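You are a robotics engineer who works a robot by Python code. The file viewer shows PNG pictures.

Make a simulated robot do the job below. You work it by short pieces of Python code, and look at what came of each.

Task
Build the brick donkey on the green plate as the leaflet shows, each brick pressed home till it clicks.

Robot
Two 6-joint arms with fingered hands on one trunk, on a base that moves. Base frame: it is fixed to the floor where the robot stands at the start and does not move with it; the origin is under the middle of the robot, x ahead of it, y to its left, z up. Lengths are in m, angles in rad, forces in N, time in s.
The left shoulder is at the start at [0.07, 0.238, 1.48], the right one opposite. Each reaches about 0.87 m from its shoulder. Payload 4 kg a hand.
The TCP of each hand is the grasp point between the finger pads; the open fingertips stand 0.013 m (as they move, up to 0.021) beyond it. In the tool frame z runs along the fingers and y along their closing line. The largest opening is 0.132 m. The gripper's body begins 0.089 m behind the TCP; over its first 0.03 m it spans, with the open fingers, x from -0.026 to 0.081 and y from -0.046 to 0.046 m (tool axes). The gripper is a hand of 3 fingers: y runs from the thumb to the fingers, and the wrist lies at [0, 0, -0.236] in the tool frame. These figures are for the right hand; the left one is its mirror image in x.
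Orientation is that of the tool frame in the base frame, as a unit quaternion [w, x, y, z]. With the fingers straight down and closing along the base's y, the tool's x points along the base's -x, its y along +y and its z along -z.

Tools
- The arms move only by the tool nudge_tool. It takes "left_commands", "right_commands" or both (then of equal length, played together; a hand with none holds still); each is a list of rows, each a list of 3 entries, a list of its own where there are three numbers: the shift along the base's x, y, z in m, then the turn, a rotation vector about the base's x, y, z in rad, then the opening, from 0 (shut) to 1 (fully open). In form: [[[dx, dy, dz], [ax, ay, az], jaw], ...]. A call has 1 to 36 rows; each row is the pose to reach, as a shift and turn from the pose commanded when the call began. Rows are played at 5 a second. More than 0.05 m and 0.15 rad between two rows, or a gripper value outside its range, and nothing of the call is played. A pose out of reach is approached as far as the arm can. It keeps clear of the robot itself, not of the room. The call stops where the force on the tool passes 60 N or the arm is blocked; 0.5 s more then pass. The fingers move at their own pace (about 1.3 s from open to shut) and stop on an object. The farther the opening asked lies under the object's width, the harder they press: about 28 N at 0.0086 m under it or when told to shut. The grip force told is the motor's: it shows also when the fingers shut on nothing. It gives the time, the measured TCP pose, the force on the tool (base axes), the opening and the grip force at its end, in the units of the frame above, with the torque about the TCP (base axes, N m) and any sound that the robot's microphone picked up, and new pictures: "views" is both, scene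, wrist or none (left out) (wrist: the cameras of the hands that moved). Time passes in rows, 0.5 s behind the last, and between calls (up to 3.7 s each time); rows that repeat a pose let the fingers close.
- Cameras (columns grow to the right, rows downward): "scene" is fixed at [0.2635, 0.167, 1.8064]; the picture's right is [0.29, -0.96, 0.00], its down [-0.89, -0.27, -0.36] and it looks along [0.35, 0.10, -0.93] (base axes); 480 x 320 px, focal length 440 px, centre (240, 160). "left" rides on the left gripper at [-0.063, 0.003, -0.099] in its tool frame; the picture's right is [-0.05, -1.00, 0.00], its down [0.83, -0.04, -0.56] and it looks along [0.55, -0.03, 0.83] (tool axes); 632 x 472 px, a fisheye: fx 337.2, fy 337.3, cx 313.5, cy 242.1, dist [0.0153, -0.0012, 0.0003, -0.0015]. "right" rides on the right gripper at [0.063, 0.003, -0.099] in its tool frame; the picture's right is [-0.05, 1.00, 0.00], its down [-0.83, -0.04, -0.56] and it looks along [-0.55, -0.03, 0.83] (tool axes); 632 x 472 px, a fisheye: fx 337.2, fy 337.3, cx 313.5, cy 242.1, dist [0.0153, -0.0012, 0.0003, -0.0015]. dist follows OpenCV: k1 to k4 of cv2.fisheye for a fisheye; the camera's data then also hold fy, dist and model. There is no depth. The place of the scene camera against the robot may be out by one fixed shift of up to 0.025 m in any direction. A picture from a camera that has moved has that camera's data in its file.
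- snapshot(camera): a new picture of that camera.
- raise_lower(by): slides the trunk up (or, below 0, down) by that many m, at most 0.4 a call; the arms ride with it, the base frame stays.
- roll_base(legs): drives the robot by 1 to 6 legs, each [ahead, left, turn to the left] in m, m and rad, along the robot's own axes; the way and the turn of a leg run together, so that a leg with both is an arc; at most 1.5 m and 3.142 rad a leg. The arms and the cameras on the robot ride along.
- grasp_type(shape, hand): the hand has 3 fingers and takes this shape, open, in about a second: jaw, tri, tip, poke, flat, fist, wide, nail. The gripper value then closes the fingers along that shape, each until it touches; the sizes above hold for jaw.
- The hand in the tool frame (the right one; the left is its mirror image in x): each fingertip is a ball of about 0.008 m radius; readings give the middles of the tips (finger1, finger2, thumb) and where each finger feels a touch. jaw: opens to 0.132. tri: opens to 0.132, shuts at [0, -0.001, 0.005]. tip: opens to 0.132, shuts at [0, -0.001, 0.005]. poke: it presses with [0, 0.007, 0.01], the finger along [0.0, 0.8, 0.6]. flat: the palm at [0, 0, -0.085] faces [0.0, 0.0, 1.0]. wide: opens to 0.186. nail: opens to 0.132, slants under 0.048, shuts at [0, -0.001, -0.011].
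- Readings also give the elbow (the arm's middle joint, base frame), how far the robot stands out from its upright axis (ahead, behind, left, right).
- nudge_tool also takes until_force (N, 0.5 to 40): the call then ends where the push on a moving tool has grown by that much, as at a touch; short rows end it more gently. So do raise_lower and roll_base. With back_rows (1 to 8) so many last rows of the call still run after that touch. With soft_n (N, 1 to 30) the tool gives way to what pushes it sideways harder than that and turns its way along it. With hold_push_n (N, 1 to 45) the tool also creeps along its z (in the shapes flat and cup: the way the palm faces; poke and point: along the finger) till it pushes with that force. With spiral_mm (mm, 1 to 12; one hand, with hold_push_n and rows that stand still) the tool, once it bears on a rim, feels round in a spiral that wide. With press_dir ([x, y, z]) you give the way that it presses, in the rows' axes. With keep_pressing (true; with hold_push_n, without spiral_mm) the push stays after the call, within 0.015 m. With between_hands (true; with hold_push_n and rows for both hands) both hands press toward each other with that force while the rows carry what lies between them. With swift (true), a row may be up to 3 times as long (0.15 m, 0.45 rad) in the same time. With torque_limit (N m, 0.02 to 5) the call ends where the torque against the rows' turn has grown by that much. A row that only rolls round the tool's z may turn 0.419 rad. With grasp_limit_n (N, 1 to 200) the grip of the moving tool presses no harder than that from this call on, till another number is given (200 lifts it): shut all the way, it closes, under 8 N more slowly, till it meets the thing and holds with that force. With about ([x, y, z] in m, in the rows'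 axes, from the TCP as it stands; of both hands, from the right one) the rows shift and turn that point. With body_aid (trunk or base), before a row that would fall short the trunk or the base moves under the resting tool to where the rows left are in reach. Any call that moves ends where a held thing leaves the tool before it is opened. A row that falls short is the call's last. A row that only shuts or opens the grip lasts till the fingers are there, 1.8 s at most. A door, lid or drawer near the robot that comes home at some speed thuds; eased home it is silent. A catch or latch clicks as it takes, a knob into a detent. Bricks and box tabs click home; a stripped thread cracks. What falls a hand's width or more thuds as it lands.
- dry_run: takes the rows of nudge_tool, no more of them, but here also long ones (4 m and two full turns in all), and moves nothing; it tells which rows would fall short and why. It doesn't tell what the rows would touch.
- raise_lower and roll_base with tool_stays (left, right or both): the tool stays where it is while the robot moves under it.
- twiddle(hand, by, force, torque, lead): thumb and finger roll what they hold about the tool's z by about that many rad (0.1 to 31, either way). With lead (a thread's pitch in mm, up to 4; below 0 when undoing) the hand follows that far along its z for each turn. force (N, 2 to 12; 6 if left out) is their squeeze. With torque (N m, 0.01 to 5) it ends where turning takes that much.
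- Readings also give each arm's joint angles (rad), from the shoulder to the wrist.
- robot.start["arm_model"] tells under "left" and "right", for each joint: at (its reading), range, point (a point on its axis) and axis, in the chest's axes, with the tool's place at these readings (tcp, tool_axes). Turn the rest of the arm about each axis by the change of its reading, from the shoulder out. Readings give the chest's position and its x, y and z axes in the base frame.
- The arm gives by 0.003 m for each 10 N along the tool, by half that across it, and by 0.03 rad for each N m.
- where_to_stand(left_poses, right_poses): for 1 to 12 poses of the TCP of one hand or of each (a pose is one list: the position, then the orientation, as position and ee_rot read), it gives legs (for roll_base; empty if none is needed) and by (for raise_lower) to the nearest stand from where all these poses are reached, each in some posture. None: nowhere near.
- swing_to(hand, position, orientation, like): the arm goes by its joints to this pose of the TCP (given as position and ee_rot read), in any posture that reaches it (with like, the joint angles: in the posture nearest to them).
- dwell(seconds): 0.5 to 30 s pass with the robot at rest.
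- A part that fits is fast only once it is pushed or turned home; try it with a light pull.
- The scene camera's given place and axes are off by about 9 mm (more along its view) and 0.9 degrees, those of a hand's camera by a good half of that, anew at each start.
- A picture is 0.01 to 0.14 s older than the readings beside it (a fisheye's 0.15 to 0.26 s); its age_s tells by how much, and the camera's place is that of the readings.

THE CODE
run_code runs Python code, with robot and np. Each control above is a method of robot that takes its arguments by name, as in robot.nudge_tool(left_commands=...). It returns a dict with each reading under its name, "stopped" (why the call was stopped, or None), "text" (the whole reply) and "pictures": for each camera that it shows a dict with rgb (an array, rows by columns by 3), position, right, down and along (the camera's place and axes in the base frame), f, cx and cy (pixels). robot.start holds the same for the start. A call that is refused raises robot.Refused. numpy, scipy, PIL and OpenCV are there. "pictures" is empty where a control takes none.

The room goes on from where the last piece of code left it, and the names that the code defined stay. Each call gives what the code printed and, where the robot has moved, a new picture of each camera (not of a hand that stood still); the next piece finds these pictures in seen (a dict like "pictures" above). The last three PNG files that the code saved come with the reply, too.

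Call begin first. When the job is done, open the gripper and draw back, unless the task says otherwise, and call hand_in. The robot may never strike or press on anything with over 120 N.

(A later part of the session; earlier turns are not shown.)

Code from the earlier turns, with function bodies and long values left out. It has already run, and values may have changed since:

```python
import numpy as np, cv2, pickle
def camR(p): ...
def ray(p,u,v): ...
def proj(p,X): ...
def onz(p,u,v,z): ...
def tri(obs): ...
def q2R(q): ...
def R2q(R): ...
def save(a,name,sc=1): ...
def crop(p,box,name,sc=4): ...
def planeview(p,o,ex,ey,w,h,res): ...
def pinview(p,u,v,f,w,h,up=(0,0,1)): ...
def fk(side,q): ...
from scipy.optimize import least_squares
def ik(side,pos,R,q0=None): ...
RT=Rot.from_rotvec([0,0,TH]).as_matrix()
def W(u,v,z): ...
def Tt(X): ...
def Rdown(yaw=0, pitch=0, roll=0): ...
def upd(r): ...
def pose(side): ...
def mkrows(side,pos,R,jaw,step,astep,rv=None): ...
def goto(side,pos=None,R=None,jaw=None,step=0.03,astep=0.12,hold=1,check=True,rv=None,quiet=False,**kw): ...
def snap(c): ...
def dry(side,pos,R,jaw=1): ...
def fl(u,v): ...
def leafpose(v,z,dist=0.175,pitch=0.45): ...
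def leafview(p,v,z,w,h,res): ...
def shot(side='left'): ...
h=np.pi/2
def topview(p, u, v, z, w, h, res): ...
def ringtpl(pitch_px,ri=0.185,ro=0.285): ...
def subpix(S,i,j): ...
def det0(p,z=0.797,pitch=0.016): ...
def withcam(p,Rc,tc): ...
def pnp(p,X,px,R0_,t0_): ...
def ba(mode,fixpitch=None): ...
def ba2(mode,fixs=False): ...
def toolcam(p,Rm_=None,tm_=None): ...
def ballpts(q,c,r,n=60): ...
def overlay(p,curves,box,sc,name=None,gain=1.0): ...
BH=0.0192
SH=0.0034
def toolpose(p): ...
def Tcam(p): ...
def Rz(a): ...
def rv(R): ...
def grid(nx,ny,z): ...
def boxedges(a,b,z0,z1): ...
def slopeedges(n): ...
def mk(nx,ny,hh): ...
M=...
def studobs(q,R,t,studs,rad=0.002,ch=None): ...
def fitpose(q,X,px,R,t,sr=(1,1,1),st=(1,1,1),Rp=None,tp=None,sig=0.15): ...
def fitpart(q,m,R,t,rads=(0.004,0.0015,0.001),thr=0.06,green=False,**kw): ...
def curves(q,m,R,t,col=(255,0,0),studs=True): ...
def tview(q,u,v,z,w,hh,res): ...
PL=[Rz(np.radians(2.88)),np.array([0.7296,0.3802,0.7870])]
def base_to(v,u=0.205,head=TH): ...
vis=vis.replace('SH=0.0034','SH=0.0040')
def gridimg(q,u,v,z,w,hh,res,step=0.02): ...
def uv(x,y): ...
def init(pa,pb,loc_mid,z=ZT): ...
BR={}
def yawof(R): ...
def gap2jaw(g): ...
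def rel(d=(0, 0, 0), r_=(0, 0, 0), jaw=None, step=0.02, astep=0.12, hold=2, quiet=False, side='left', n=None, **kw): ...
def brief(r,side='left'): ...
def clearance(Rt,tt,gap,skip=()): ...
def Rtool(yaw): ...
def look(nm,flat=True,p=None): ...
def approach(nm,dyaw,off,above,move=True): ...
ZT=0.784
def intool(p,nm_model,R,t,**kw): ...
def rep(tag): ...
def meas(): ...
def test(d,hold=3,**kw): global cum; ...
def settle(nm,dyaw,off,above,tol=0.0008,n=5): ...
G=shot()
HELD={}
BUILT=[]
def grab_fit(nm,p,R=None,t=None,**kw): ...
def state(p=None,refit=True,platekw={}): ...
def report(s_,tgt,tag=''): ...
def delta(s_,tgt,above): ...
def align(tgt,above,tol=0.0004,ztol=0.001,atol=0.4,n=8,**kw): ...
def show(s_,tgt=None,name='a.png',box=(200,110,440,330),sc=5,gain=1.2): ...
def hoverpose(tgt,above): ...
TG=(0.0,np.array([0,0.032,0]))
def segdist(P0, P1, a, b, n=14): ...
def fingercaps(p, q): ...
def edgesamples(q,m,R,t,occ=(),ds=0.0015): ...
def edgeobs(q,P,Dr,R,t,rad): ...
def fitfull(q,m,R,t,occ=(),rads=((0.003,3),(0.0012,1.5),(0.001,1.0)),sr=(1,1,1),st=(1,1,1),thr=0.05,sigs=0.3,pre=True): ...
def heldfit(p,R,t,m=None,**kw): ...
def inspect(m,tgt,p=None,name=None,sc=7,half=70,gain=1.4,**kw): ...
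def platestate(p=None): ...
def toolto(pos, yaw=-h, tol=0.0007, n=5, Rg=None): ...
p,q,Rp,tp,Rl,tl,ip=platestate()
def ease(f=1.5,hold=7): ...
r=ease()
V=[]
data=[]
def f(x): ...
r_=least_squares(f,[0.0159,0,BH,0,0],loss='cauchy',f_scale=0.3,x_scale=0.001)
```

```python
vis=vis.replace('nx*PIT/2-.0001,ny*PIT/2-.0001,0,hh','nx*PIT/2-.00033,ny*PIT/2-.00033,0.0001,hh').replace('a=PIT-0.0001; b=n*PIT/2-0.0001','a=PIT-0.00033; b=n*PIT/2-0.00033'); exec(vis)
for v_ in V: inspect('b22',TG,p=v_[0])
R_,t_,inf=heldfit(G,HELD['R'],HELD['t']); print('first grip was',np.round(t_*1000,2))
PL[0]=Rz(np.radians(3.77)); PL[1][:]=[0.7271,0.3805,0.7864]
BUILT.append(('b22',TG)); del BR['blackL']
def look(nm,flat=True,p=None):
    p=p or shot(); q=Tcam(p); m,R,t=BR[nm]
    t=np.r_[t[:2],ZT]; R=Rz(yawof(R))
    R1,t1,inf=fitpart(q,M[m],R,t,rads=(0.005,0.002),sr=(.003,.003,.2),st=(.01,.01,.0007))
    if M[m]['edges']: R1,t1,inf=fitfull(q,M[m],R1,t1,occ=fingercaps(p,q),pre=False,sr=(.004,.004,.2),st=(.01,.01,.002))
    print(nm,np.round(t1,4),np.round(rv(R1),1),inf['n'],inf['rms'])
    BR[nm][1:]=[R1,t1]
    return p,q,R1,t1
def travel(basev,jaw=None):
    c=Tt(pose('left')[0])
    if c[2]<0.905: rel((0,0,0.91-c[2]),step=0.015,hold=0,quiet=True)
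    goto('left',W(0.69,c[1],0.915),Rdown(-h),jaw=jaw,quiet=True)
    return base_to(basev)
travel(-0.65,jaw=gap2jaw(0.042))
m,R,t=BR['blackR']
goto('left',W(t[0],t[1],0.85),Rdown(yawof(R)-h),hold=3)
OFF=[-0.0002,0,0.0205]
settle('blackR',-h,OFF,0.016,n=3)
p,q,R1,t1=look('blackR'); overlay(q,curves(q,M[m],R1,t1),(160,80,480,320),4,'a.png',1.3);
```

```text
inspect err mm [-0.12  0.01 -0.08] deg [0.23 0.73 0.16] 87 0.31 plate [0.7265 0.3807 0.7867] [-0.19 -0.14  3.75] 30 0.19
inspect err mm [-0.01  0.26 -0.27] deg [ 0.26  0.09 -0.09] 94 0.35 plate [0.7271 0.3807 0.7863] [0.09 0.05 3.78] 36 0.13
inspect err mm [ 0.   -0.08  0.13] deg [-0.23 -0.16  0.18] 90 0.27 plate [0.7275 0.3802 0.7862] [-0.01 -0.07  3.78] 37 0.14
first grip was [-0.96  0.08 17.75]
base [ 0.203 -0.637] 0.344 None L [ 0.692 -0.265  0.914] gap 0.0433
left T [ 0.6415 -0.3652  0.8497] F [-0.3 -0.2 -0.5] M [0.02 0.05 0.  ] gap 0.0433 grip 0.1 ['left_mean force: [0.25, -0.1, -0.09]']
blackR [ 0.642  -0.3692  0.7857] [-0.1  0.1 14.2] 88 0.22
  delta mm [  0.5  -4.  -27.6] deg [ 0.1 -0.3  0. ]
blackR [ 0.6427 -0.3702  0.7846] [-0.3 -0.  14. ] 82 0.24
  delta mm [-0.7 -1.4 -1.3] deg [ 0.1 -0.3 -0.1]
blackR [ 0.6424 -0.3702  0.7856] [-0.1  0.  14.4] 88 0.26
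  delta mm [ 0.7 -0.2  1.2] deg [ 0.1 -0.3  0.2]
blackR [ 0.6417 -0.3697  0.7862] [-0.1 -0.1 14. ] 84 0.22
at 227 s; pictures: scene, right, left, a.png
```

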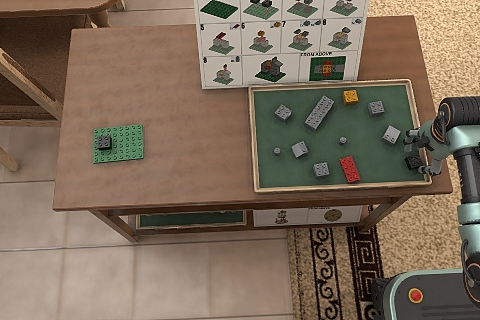

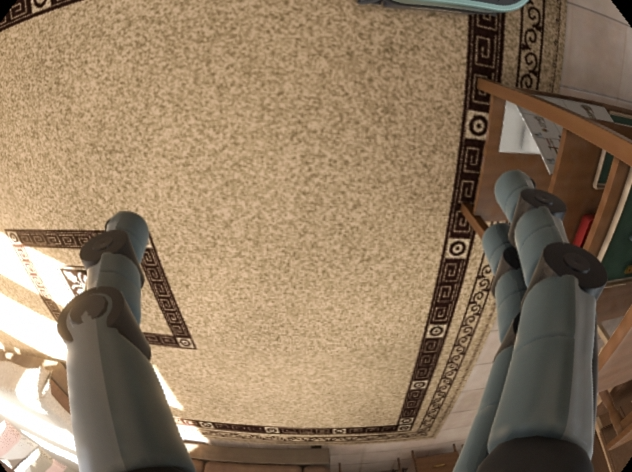

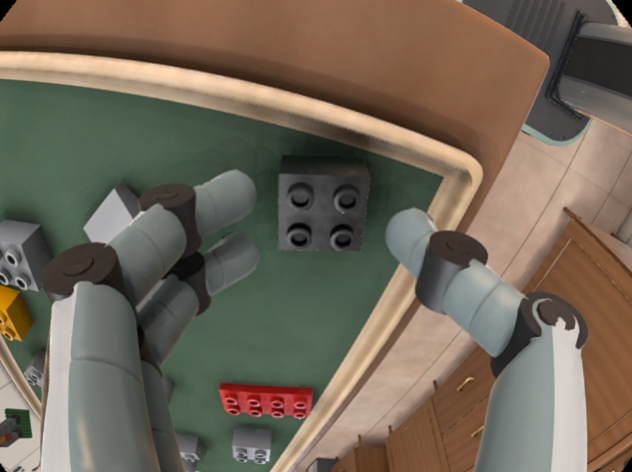

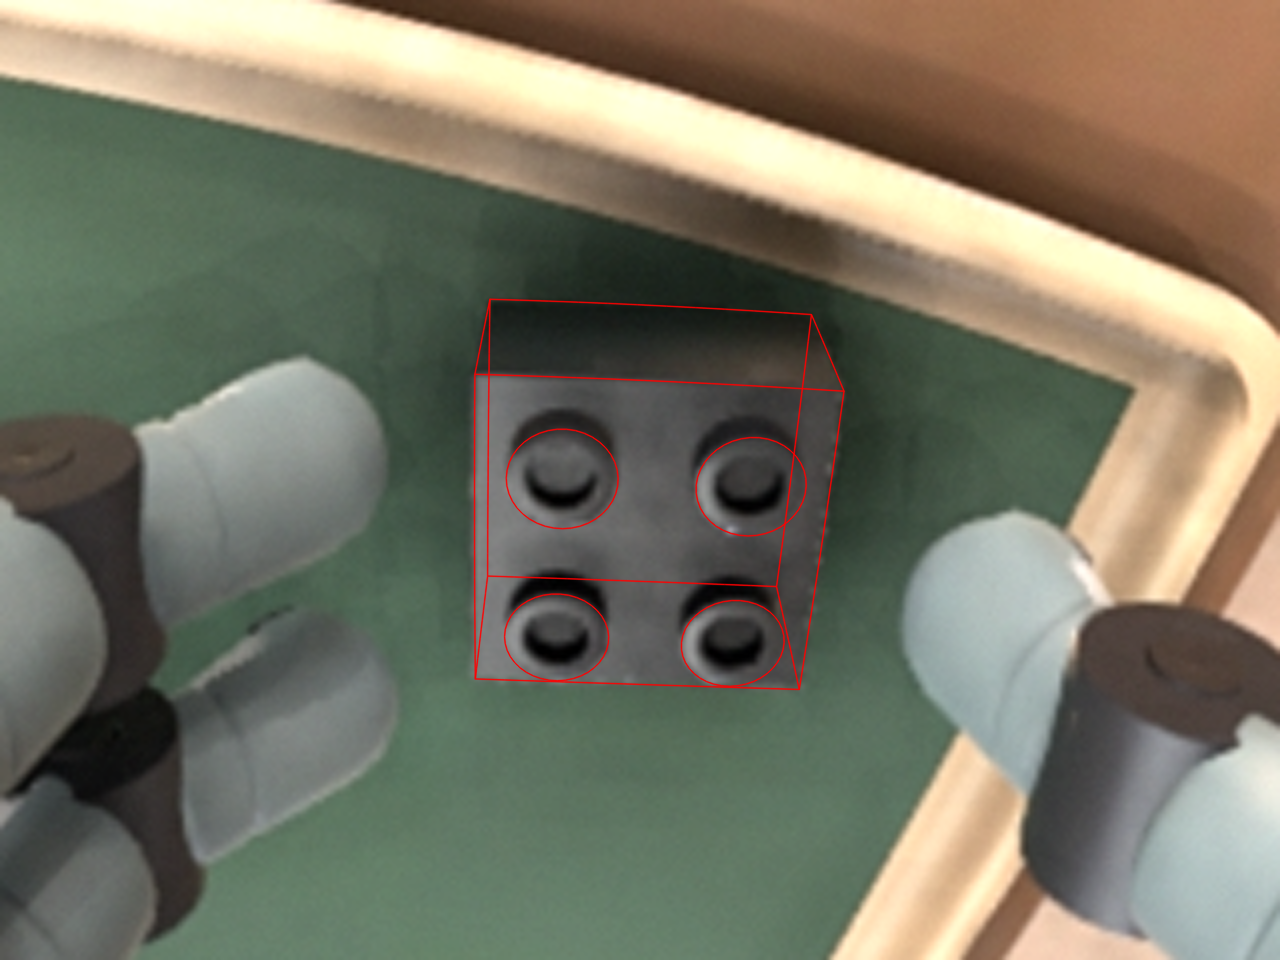

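```python
ZT=0.7855
def grip(nm,dyaw,off,down=0.016,lift=0.03,**kw):
    rel((0,0,-down),step=0.002,until_force=3,hold=2)
    settle(nm,dyaw,off,0.0,tol=0.0007)
    r=rel(jaw=0.0,hold=4,**kw)
    p0=shot(); Rt,tt=toolpose(p0); m,R,t=BR[nm]
    HELD.update(nm=nm,m=m,R=Rt.T@R,t=Rt.T@(t-tt))
    r=rel((0,0,lift),step=0.005,hold=3)
    return heldcheck()
def heldcheck(name='a.png',box=(220,120,420,310),sc=6,**kw):
    p=shot(); R_,t_,inf=heldfit(p,HELD['R'],HELD['t'],**kw); HELD.update(R=R_,t=t_)
    print('in hand',np.round(t_*1000,2),'tilt',np.round(np.degrees(np.cross([0,0,-1],R_[:,2])),2),'yaw',round(np.degrees(yawof(R_)),2),inf['n'],inf['rms'])
    overlay(p,curves(toolcam(p),M[HELD['m']],R_,t_),box,sc,name,1.3)
    return p
G=grip('blackR',-h,OFF)
```

```text
left T [ 0.6435 -0.371   0.8059] F [ 0.3 -0.3  0.4] M [-0.04 -0.03  0.02] gap 0.0433 grip 0.0 ['left_mean force: [0.25, -0.23, 0.13]']
blackR [ 0.6421 -0.3693  0.7853] [-0.2  0.1 14.4] 86 0.39
  delta mm [-1.3  1.7 -0.2] deg [ 0.1 -0.3  0.2]
blackR [ 0.6423 -0.3698  0.7857] [-0.1  0.1 14.3] 87 0.38
  delta mm [-0.   0.3 -0. ] deg [ 0.1 -0.3  0.2]
left T [ 0.6417 -0.3707  0.8065] F [-0.3 -0.5 -0.3] M [ 0.01 -0.03 -0.04] gap 0.0282 grip 28.3 ['left_mean force: [-0.04, 0.03, 0.22]', 'left_touch: [[-0.0098, 0.0161, 0.0044], [0.0118, 0.0161, 0.0047], [0.0003, -0.0148, 0.0025]]']
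left T [ 0.6413 -0.369   0.835 ] F [ 1.3 -0.3  0. ] M [-0.01 -0.01 -0.02] gap 0.0282 grip 27.9 ['left_mean force: [-0.29, -0.05, 0.0]', 'left_touch: [[-0.0115, 0.0162, 0.0054], [0.0117, 0.0158, 0.0052], [-0.0004, -0.0156, 0.0025]]']
in hand [ 0.16 -0.18 21.17] tilt [ 1.19 -0.63  0.  ] yaw 91.12 65 0.36
at 234 s; pictures: scene, left, a.png
```

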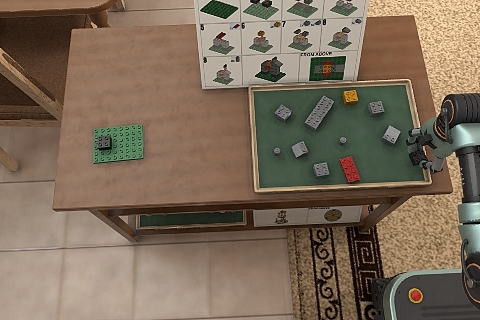

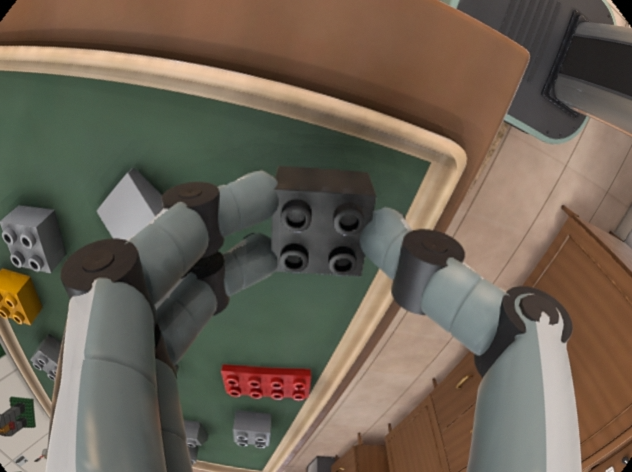

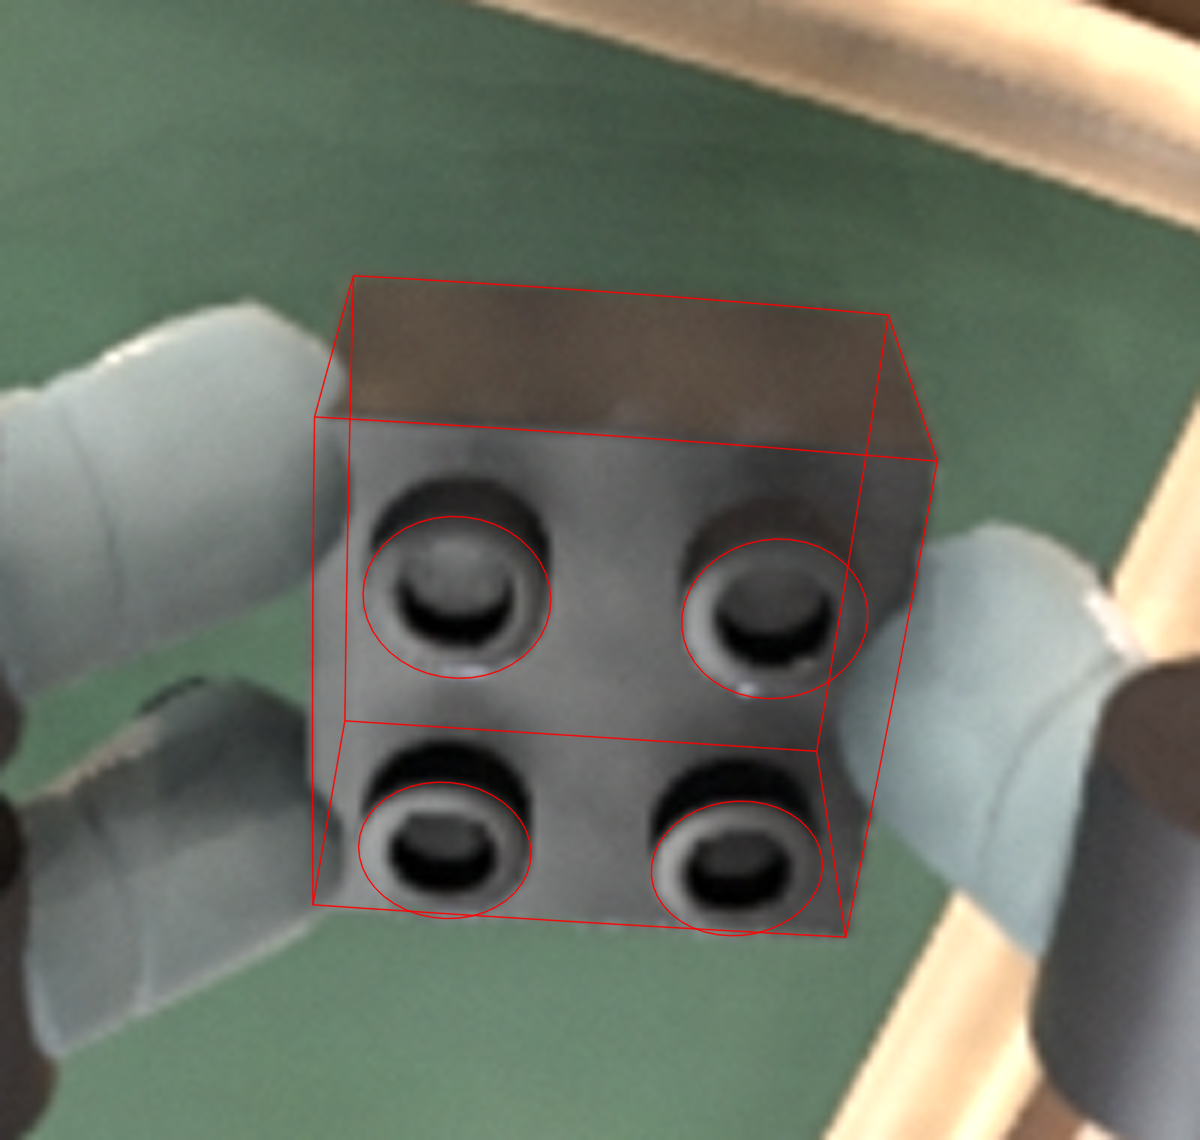

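```python
del BR['blackR']
def carry(TG,above=0.04,basev=0.04):
    travel(basev)
    pos,R=hoverpose(TG,above)
    c=Tt(pose('left')[0])
    if Tt(pos)[2]>c[2]: rel((0,0,Tt(pos)[2]-c[2]),hold=0,quiet=True)
    else: goto('left',np.r_[pos[:2],c[2]],R,hold=0,quiet=True)
    goto('left',pos,R,hold=3,step=0.015)
def touch(TG,f=3,dz=0.008):
    r=rel((0,0,-dz),step=0.0008,until_force=f,hold=0)
    upd(robot.dwell(seconds=0.5)); s_=state(); report(s_,TG,'touch'); return s_
TG=(0.0,np.array([0,-0.032,0]))
carry(TG)
s_=align(TG,0.012,tol=0.001,n=3)
s_=align(TG,0.0065)
s_=touch(TG); show(s_,TG)
```

```text
base [0.206 0.043] 0.327 None L [0.704 0.313 0.917] gap 0.028
left T [0.7302 0.3489 0.8479] F [0.5 0.2 0.5] M [0.02 0.02 0.  ] gap 0.0283 grip 28.2 ['left_mean force: [-0.07, 0.13, -0.23]', 'left_touch: [[-0.0107, 0.0158, 0.0053], [0.0116, 0.0166, 0.0036], [-0.0006, -0.0154, 0.003]]']
align err mm [ 1.21  0.05 39.96] deg [ 1.04 -0.43  0.39] | hand [ 0.19 -0.4  20.7 ] 74 0.26 | plate [0.7269 0.3808 0.7868] 3.69 21 0.16
align err mm [-0.61  0.37 13.26] deg [-0.3   0.05  0.  ] | hand [ 0.15 -0.42 20.71] 63 0.24 | plate [0.7275 0.3812 0.7865] 3.72 20 0.19
align err mm [-0.71 -0.04 11.59] deg [-0.3  -0.    0.07] | hand [ 0.14 -0.4  20.75] 62 0.22 | plate [0.7271 0.3807 0.7866] 3.73 24 0.19
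align err mm [-0.7  -0.05 11.6 ] deg [-0.29 -0.03  0.04] | hand [ 0.14 -0.39 20.75] 61 0.25 | plate [0.7271 0.3808 0.7866] 3.73 24 0.19
align err mm [ 0.93 -0.48  6.49] deg [0.01 0.04 0.11] | hand [ 0.06 -0.45 20.62] 60 0.34 | plate [0.7275 0.381  0.7863] 3.61 23 0.17
align err mm [-0.45 -1.1   6.86] deg [-0.09  0.21  0.05] | hand [-0.14 -0.5  20.34] 64 0.37 | plate [0.7276 0.3805 0.7859] 3.66 24 0.19
align err mm [1.05 0.25 5.86] deg [-0.01  0.08  0.13] | hand [ 0.07 -0.46 20.61] 57 0.27 | plate [0.7274 0.3795 0.7868] 3.65 22 0.13
align err mm [-0.47 -0.3   6.29] deg [-0.02  0.22  0.02] | hand [-0.06 -0.5  20.43] 59 0.35 | plate [0.7275 0.3815 0.7868] 3.66 26 0.18
align err mm [0.69 0.52 6.4 ] deg [0.02 0.14 0.13] | hand [ 0.1  -0.47 20.65] 62 0.32 | plate [0.7279 0.3804 0.7866] 3.63 24 0.17
align err mm [0.59 0.04 6.64] deg [ 0.07 -0.04  0.05] | hand [ 0.11 -0.4  20.67] 59 0.31 | plate [0.7277 0.3806 0.7865] 3.63 24 0.16
align err mm [-0.66 -0.77  5.91] deg [0.   0.05 0.06] | hand [-0.03 -0.44 20.47] 57 0.31 | plate [0.7271 0.3795 0.7863] 3.63 25 0.18
left T [0.7281 0.3496 0.8118] F [0.4 0.3 0. ] M [ 0.01 -0.01 -0.03] gap 0.0284 grip 28.0 ['left_touch: [[-0.0117, 0.0161, 0.0056], [0.0117, 0.0164, 0.0034], [-0.0004, -0.0166, 0.0028]]', "stopped in row 6 (left hand): the force on the tool changed by as much as was asked; the commanded pose now lies on the row's line, as far along as the tool got"]
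touch err mm [-1.54  0.49  4.16] deg [-0.09  0.09  0.01] | hand [-0.09 -0.54 20.39] 57 0.3 | plate [0.7277 0.3802 0.787 ] 3.62 23 0.18
at 256 s; pictures: scene, right, left, a.png
```

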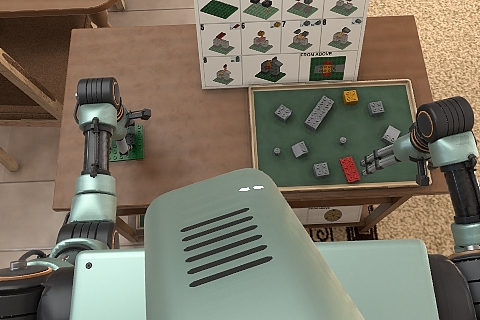

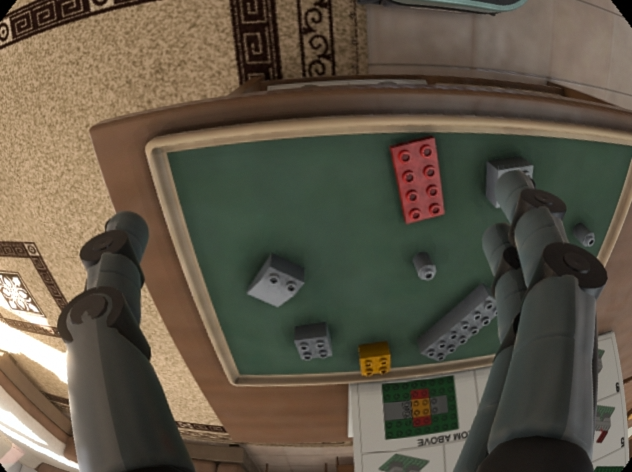

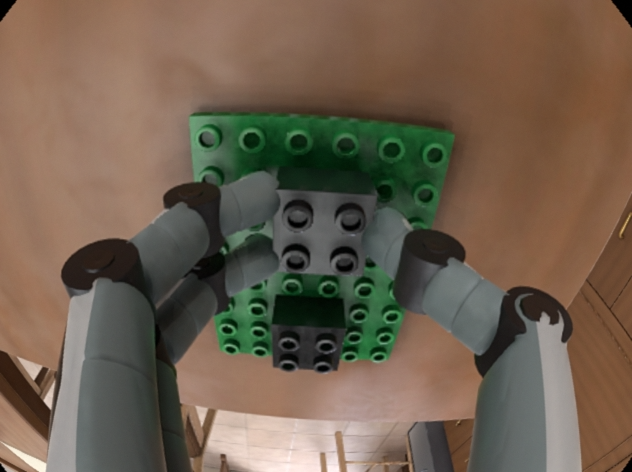

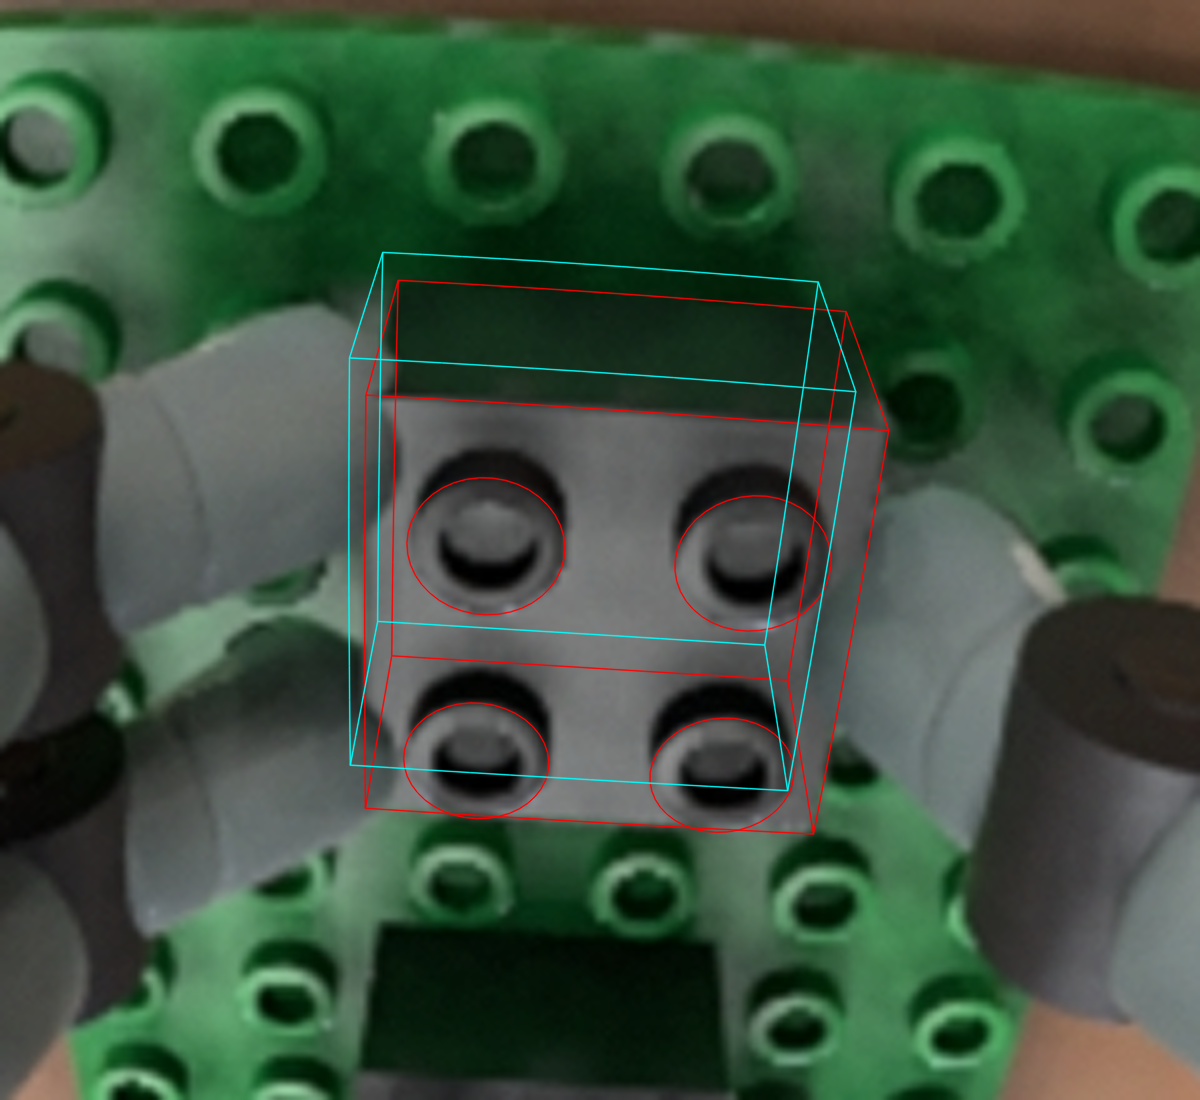

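```python
def align(tgt,above,tol=0.0006,ztol=0.0012,atol=0.45,n=6,**kw):
    for i in range(n):
        s_=state(**kw); e,er=report(s_,tgt,'align')
        if np.abs(e[:2]).max()<tol and abs(e[2]-above)<ztol and np.abs(er).max()<atol: return s_
        if i==n-1: break
        d,r_,dp=delta(s_,tgt,above)
        if np.abs(er).max()<atol*0.8: d,r_=dp,r_*0
        d=d-np.clip(dp,-0.0012,0.0012)*0.45
        rel(d,r_,step=0.005,hold=3,quiet=True)
    return s_
def insert(TG,s_,tries=5,zin=0.0034,f=3):
    for i in range(tries):
        e=s_['tb']-TG[1]
        if e[2]<zin and np.abs(e[:2]).max()<0.0012: return True,s_
        d=s_['Rp']@np.r_[-0.6*e[:2],0.0058-e[2]]
        rel(d,hold=2,quiet=True)
        s_=state(); e,er=report(s_,TG,'  up')
        d=s_['Rp']@np.r_[-0.3*e[:2],0]
        if np.abs(d).max()>0.00025: rel(d,hold=0,quiet=True)
        s_=touch(TG,f)
    e=s_['tb']-TG[1]
    return bool(e[2]<zin and np.abs(e[:2]).max()<0.0012),s_
ok,s_=insert(TG,s_); print(ok)
if ok:
    r=rel(hold=9,hold_push_n=18,press_dir=[0,0,-1]); s_=state(); report(s_,TG,'pressed')
show(s_,TG)
```

```text
up err mm [-0.41 -0.12  6.38] deg [0.02 0.14 0.11] | hand [ 0.   -0.53 20.5 ] 60 0.3 | plate [0.7284 0.3804 0.788 ] 3.63 25 0.2
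left T [0.7308 0.3487 0.8105] F [ 0.6 -1.1  0. ] M [-0.04  0.01 -0.01] gap 0.0284 grip 28.5 ['left_touch: [[-0.0111, 0.0157, 0.005], [0.0116, 0.0154, 0.0041], [-0.0005, -0.0149, 0.0025]]', "stopped in row 6 (left hand): the force on the tool changed by as much as was asked; the commanded pose now lies on the row's line, as far along as the tool got"]
touch err mm [-0.23 -0.27  3.77] deg [ 0.11 -0.12  0.18] | hand [-0.2  -0.59 20.25] 56 0.27 | plate [0.728  0.3805 0.7861] 3.68 23 0.16
  up err mm [-0.2  -0.18  3.86] deg [ 1.46 -0.1   0.16] | hand [-0.07 -0.57 20.37] 58 0.25 | plate [0.7285 0.3808 0.7884] 3.59 25 0.21
left T [0.7295 0.3497 0.81  ] F [-0.1  0.   0. ] M [-0.02 -0.02 -0.01] gap 0.0284 grip 28.1 ['left_touch: [[-0.0109, 0.0149, 0.0045], [0.0113, 0.0161, 0.0036], [0.0001, -0.0162, 0.002]]', "stopped in row 8 (left hand): the force on the tool changed by as much as was asked; the commanded pose now lies on the row's line, as far along as the tool got"]
touch err mm [-0.23 -0.16  3.39] deg [-0.28 -0.08  0.16] | hand [-0.15 -0.6  20.41] 59 0.36 | plate [0.7275 0.3813 0.7865] 3.58 24 0.19
True
left T [0.7303 0.3497 0.8055] F [-3.5 -0.5 17.5] M [ 0.01  0.11 -0.01] gap 0.0295 grip 28.4 ['left_mean force: [-2.01, -0.96, 14.36]', 'left_touch: [[-0.0109, 0.0152, 0.0047], [0.0115, 0.0148, 0.0032], [0.0, -0.0159, 0.0023]]', 'heard: click']
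pressed err mm [ 0.04 -0.11 -0.01] deg [-0.27 -0.07  0.04] | hand [-0.13 -1.18 19.05] 57 0.36 | plate [0.7269 0.3814 0.7868] 3.72 25 0.17
at 265 s; pictures: scene, left, a.png
```

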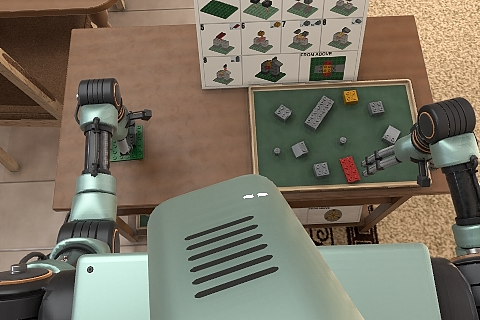

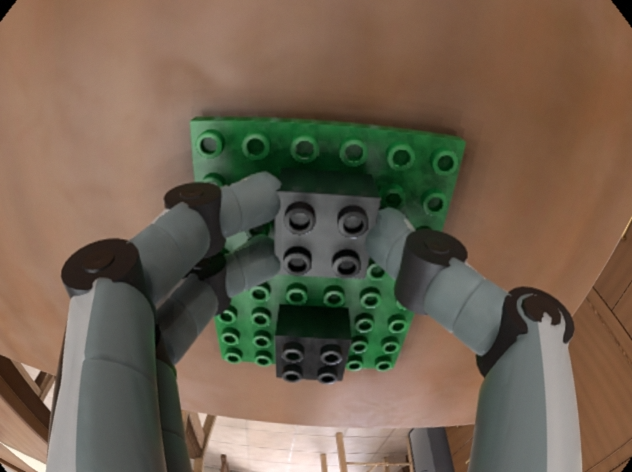

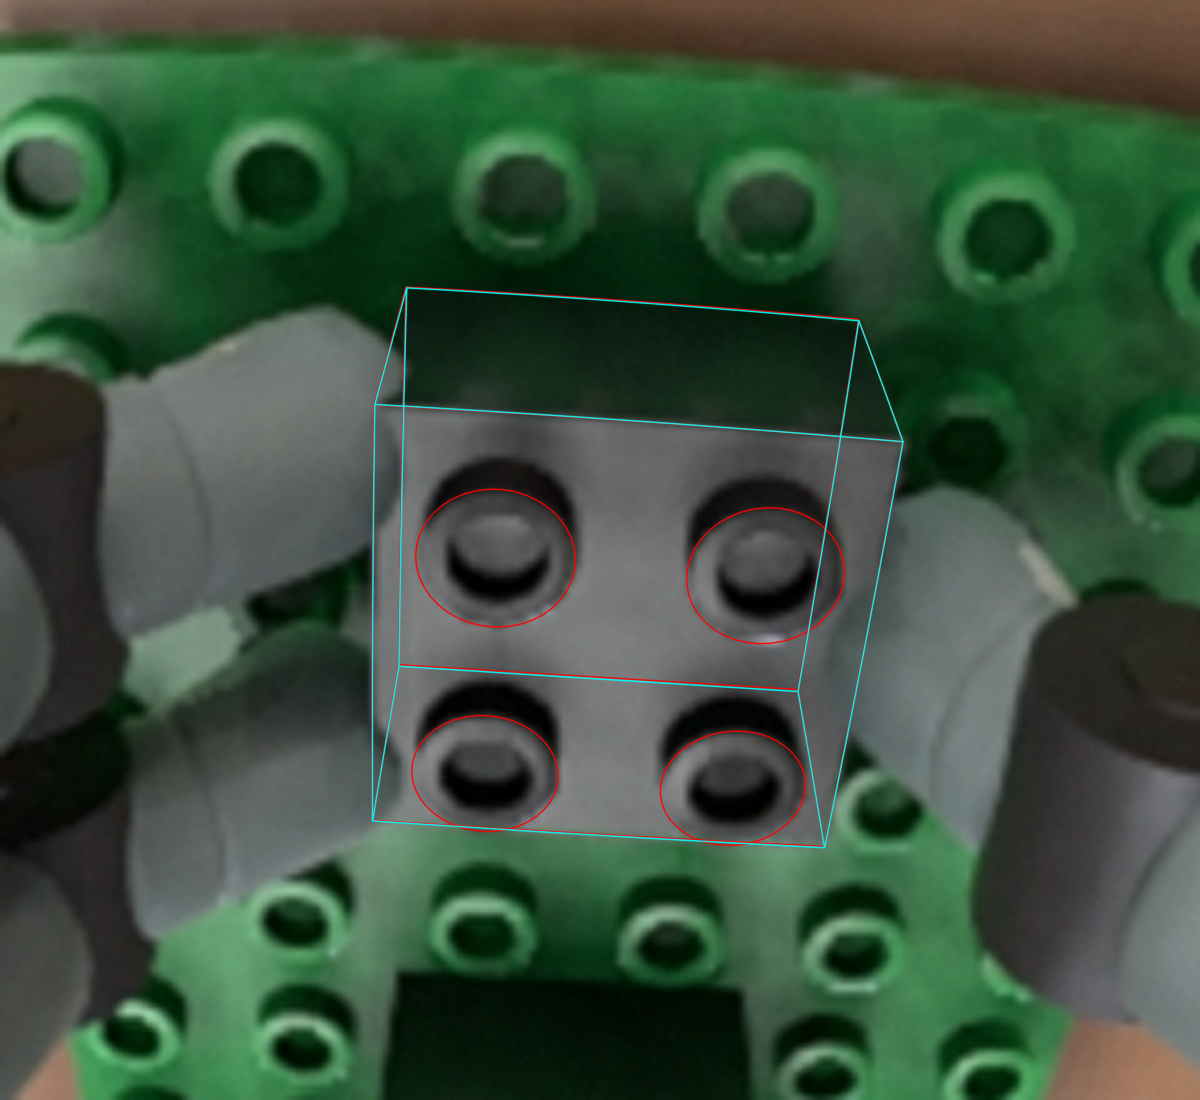

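```python
def release(gap=0.046,up=0.03):
    r=ease(2,hold=8); brief(r)
    r=rel(jaw=gap2jaw(gap),hold=3)
    r=rel((0,0,up),step=0.005,hold=3)
def done(TG,name='c.png'):
    p,Rp,tp=inspect(HELD['m'],TG,name=name,sc=4)
    PL[0]=Rz(yawof(Rp)); PL[1][:2]=tp[:2]; BUILT.append((HELD['m'],TG))
def insert(TG,s_,tries=5,zin=0.0040,f=3):
    for i in range(tries+1):
        e=s_['tb']-TG[1]
        if (e[2]<zin and np.abs(e[:2]).max()<0.0006) or (e[2]<0.0034 and np.abs(e[:2]).max()<0.001): return True,s_
        if i==tries: break
        d=s_['Rp']@np.r_[-0.6*e[:2],0.0058-e[2]]
        rel(d,hold=2,quiet=True)
        s_=state(); e,er=report(s_,TG,'  up')
        d=s_['Rp']@np.r_[-0.3*e[:2],0]
        if np.abs(d).max()>0.00025: rel(d,hold=0,quiet=True)
        s_=touch(TG,f)
    return False,s_
release(); done(TG)
def fetch(nm,dyaw,off,gap=0.042,basev=None,above=0.016):
    m,R,t=BR[nm]
    travel(t[1]-0.30 if basev is None else basev,jaw=gap2jaw(gap))
    Rg=Rtool(yawof(R)+dyaw); tg=t+Rz(yawof(R))@np.array(off)
    print('clear',clearance(Rg,tg,gap,skip=[nm]))
    goto('left',W(tg[0],tg[1],0.88),RT@Rg,hold=0,quiet=True)
    goto('left',W(tg[0],tg[1],0.85),RT@Rg,hold=3,quiet=True)
    settle(nm,dyaw,off,above,n=3,tol=0.001)
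OFF=[-0.0002,0,0.0195]
fetch('greyA',-h,OFF)
G=grip('greyA',-h,OFF)
```

```text
left T [0.7295 0.3487 0.8071] F [0.6 0.2 2.2] M [-0.   -0.04  0.  ] gap 0.029 grip 28.0 ['left_mean force: [-0.38, 0.12, 4.15]', 'left_touch: [[-0.0111, 0.0154, 0.0045], [0.0121, 0.0163, 0.0038], [0.0, -0.0158, 0.0029]]']
left T [0.7294 0.3482 0.8057] F [ 0.4 -0.6 -0.1] M [0.01 0.02 0.01] gap 0.0471 grip 0.1 ['left_mean force: [0.32, 0.48, 0.81]']
left T [0.7294 0.3494 0.8358] F [0.2 0.5 0. ] M [ 0.   -0.02 -0.01] gap 0.0474 grip 0.1 ['left_mean force: [0.13, 0.2, 0.24]']
inspect err mm [-0.13  0.15 -0.2 ] deg [0.23 0.01 0.21] 82 0.37 plate [0.7272 0.3806 0.7864] [-0.01  0.09  3.57] 31 0.14
base [ 0.208 -0.337] 0.328 None L [ 0.69  -0.043  0.916] gap 0.0423
clear {}
greyA [ 0.7912 -0.0482  0.785 ] [ -0.1  -0.1 -40.2] 112 0.22
  delta mm [  1.7  -1.7 -29.1] deg [-0.  -0.  -0.1]
greyA [ 0.7915 -0.0504  0.7856] [ -0.   -0.  -39.9] 108 0.23
  delta mm [-1.3 -1.5  1.2] deg [0.  0.  0.2]
greyA [ 0.7904 -0.0504  0.7862] [ -0.   -0.1 -40. ] 108 0.24
  delta mm [1.2 0.1 0.3] deg [-0.   0.   0.2]
left T [ 0.7918 -0.0503  0.8042] F [ 0.2  1.  -0.6] M [-0.02  0.03  0.03] gap 0.0423 grip 0.0 ['left_mean force: [0.08, -0.36, -0.22]']
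greyA [ 0.7905 -0.0502  0.785 ] [  0.1  -0.1 -40.2] 107 0.19
  delta mm [-0.6  1.3 -0.1] deg [ 0.  -0.  -0.1]
greyA [ 0.791  -0.05    0.7852] [  0.   -0.  -39.9] 107 0.26
  delta mm [-0.3 -0.2  0.9] deg [-0.   0.   0.2]
greyA [ 0.7906 -0.0503  0.7859] [  0.   -0.1 -40.2] 107 0.24
  delta mm [ 0.  -0.9 -0.2] deg [ 0. -0. -0.]
greyA [ 0.7909 -0.0503  0.7853] [  0.1   0.  -39.9] 107 0.23
  delta mm [ 0.3  0.3 -0.6] deg [0.  0.  0.1]
left T [ 0.7901 -0.0493  0.8053] F [-0.6 -1.  -1.5] M [-0.03 -0.02  0.  ] gap 0.0267 grip 27.4 ['left_mean force: [-0.02, 0.07, 0.2]', 'left_touch: [[-0.011, 0.0158, 0.0047], [0.0121, 0.0159, 0.0056], [0.0001, -0.0141, 0.0042]]']
left T [ 0.7915 -0.0507  0.8353] F [ 0.1 -0.   0.5] M [ 0.01 -0.   -0.01] gap 0.0267 grip 27.9 ['left_mean force: [0.09, 0.09, 0.07]', 'left_touch: [[-0.0118, 0.0163, 0.0051], [0.0122, 0.016, 0.0054], [0.0002, -0.0147, 0.0036]]']
in hand [ 0.82  0.08 19.51] tilt [0.88 0.21 0.  ] yaw 90.19 73 0.24
at 292 s; pictures: scene, right, left, c.png, a.png
```

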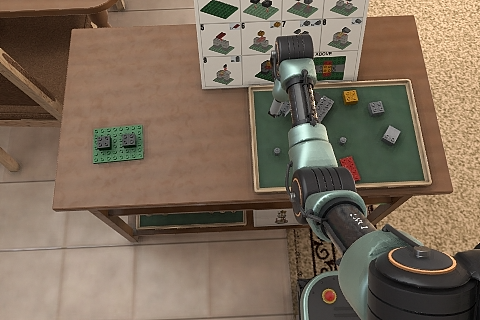

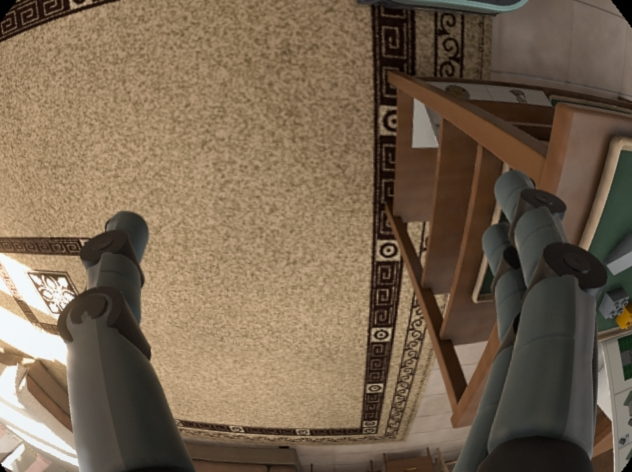

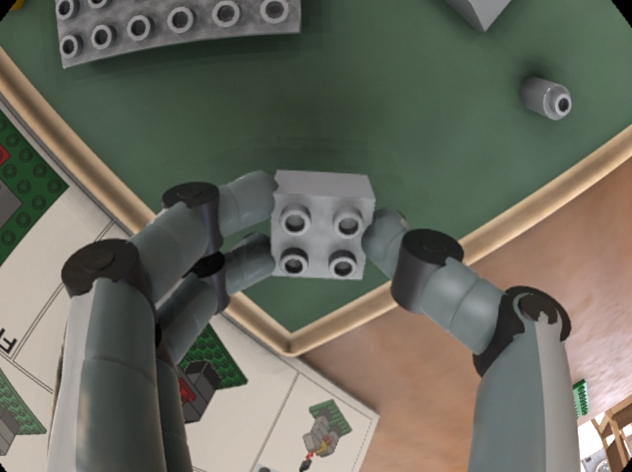

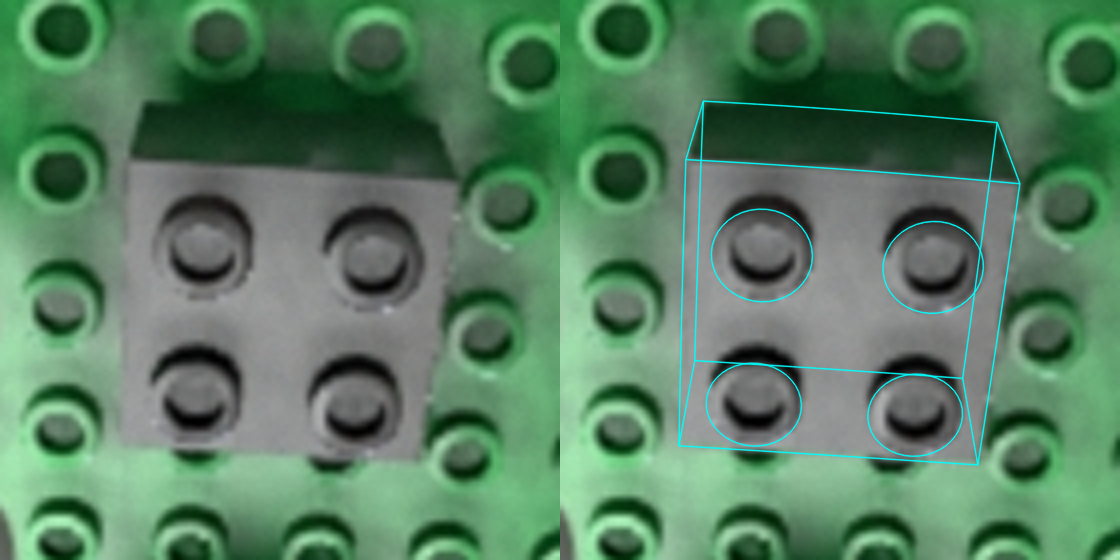

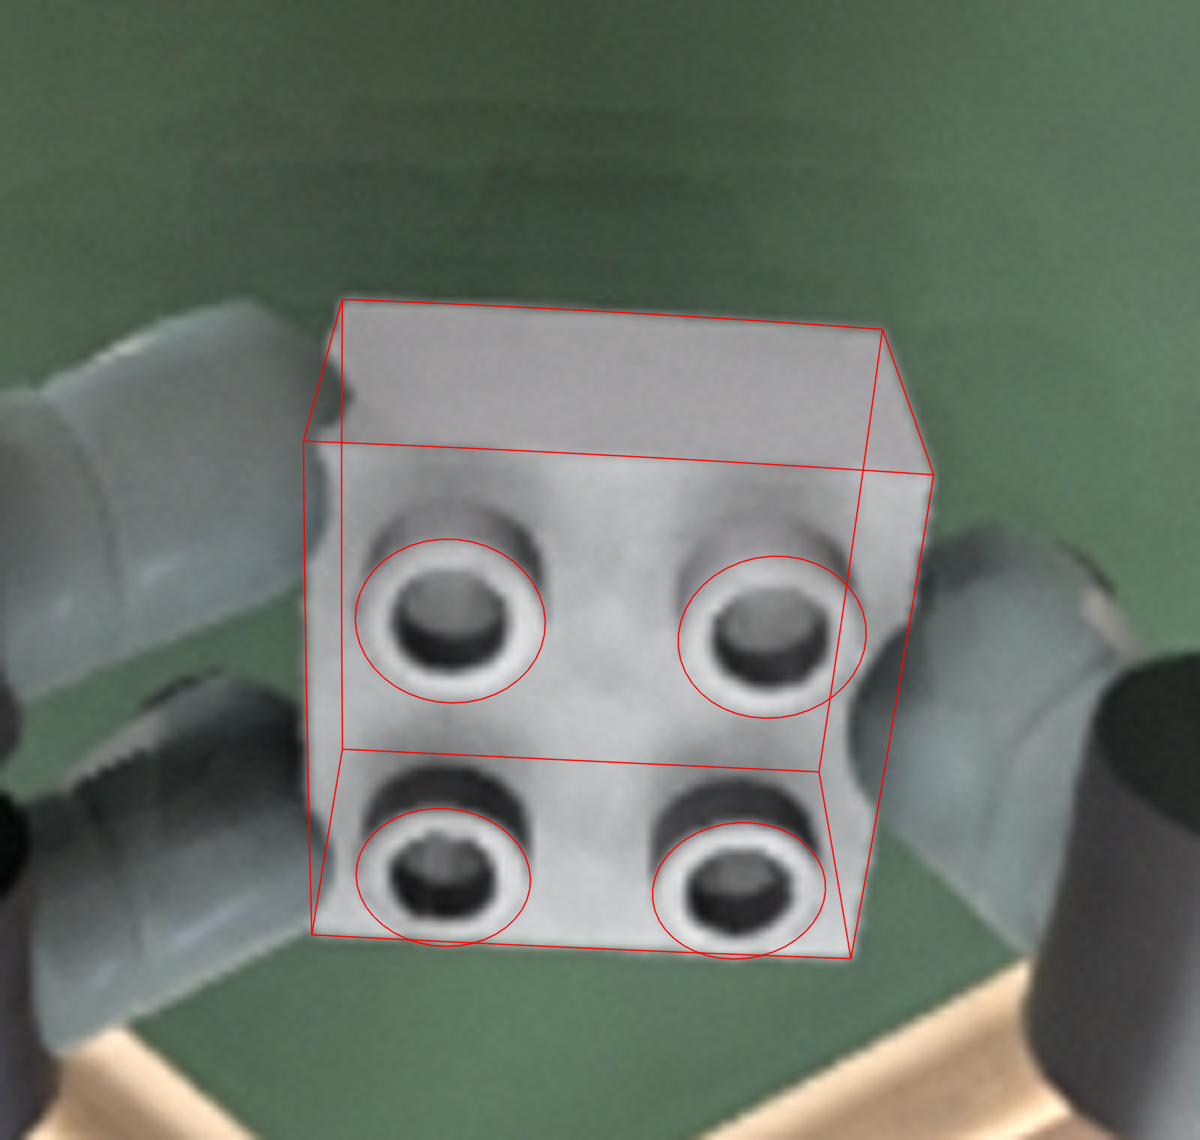

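```python
del BR['greyA']
def press(TG,f=18,hold=9):
    r=rel(hold=hold,hold_push_n=f,press_dir=[0,0,-1]); s_=state(); report(s_,TG,'pressed'); return r,s_
def place(TG,f=18):
    s_=align(TG,0.012,tol=0.001,n=3)
    s_=align(TG,0.0065,n=4)
    s_=touch(TG)
    ok,s_=insert(TG,s_); print('engaged',ok)
    r=None
    if ok: r,s_=press(TG,f)
    show(s_,TG); return r,s_
TG=(0.0,np.array([0,0.032,BH]))
carry(TG)
r,s_=place(TG)
```

```text
base [0.208 0.043] 0.317 None L [0.693 0.331 0.918] gap 0.0268
left T [0.7266 0.4125 0.8674] F [-0.8  0.7 -0.5] M [ 0.01 -0.01  0.03] gap 0.0268 grip 27.7 ['left_mean force: [0.1, -0.03, 0.01]', 'left_touch: [[-0.011, 0.0155, 0.0048], [0.0124, 0.0159, 0.0049], [0.0003, -0.0149, 0.0035]]']
align err mm [ 0.97 -1.19 41.49] deg [ 0.73  0.31 -0.04] | hand [ 0.85  0.1  19.64] 72 0.3 | plate [0.7273 0.3815 0.7879] 3.59 25 0.21
align err mm [ 0.41  1.45 12.69] deg [-0.31 -0.06 -0.04] | hand [ 0.72  0.08 19.53] 72 0.28 | plate [0.7275 0.3802 0.7866] 3.63 21 0.32
align err mm [ 0.18  0.42 12.62] deg [-0.23 -0.09 -0.03] | hand [ 0.72  0.07 19.55] 72 0.28 | plate [0.7273 0.3807 0.7865] 3.63 21 0.25
align err mm [ 0.17  0.42 12.64] deg [-0.2  -0.09  0.01] | hand [ 0.72  0.07 19.54] 72 0.3 | plate [0.7273 0.3807 0.7865] 3.63 21 0.25
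align err mm [ 0.02 -0.8   7.02] deg [-0.53 -0.54 -0.11] | hand [ 0.56 -0.   19.38] 69 0.31 | plate [0.7269 0.3814 0.7877] 3.56 22 0.25
align err mm [-1.6  -1.09  7.15] deg [-0.16  0.11  0.11] | hand [ 0.58 -0.22 19.54] 71 0.31 | plate [0.7273 0.3808 0.7871] 3.62 19 0.23
align err mm [-1.43 -0.2   6.27] deg [-0.22  0.06  0.11] | hand [ 0.58 -0.22 19.52] 74 0.3 | plate [0.727  0.3816 0.7861] 3.58 19 0.24
left T [0.7247 0.4109 0.829 ] F [-1.   0.4 -0.7] M [ 0.03  0.01 -0.01] gap 0.0266 grip 27.6 ['left_touch: [[-0.0116, 0.0155, 0.0049], [0.0124, 0.0164, 0.0043], [-0.0006, -0.0148, 0.0043]]', "stopped in row 6 (left hand): the force on the tool changed by as much as was asked; the commanded pose now lies on the row's line, as far along as the tool got"]
touch err mm [ 0.17 -0.46  3.71] deg [-0.59 -0.21 -0.02] | hand [ 0.65 -0.2  19.61] 73 0.27 | plate [0.7264 0.38   0.7868] 3.62 20 0.23
engaged True
left T [0.7261 0.4129 0.824 ] F [-4.   0.7 18.2] M [0.04 0.04 0.03] gap 0.028 grip 28.2 ['left_mean force: [-2.83, -0.77, 14.1]', 'left_touch: [[-0.0115, 0.0162, 0.0043], [0.0113, 0.0158, 0.0047], [-0.0004, -0.0162, 0.0028]]', 'heard: click']
pressed err mm [ 0.18 -0.31  0.11] deg [-0.1   0.17 -0.12] | hand [ 0.75 -0.53 18.27] 74 0.32 | plate [0.7268 0.3813 0.7868] 3.57 21 0.26
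at 312 s; pictures: scene, right, left, a.png
```

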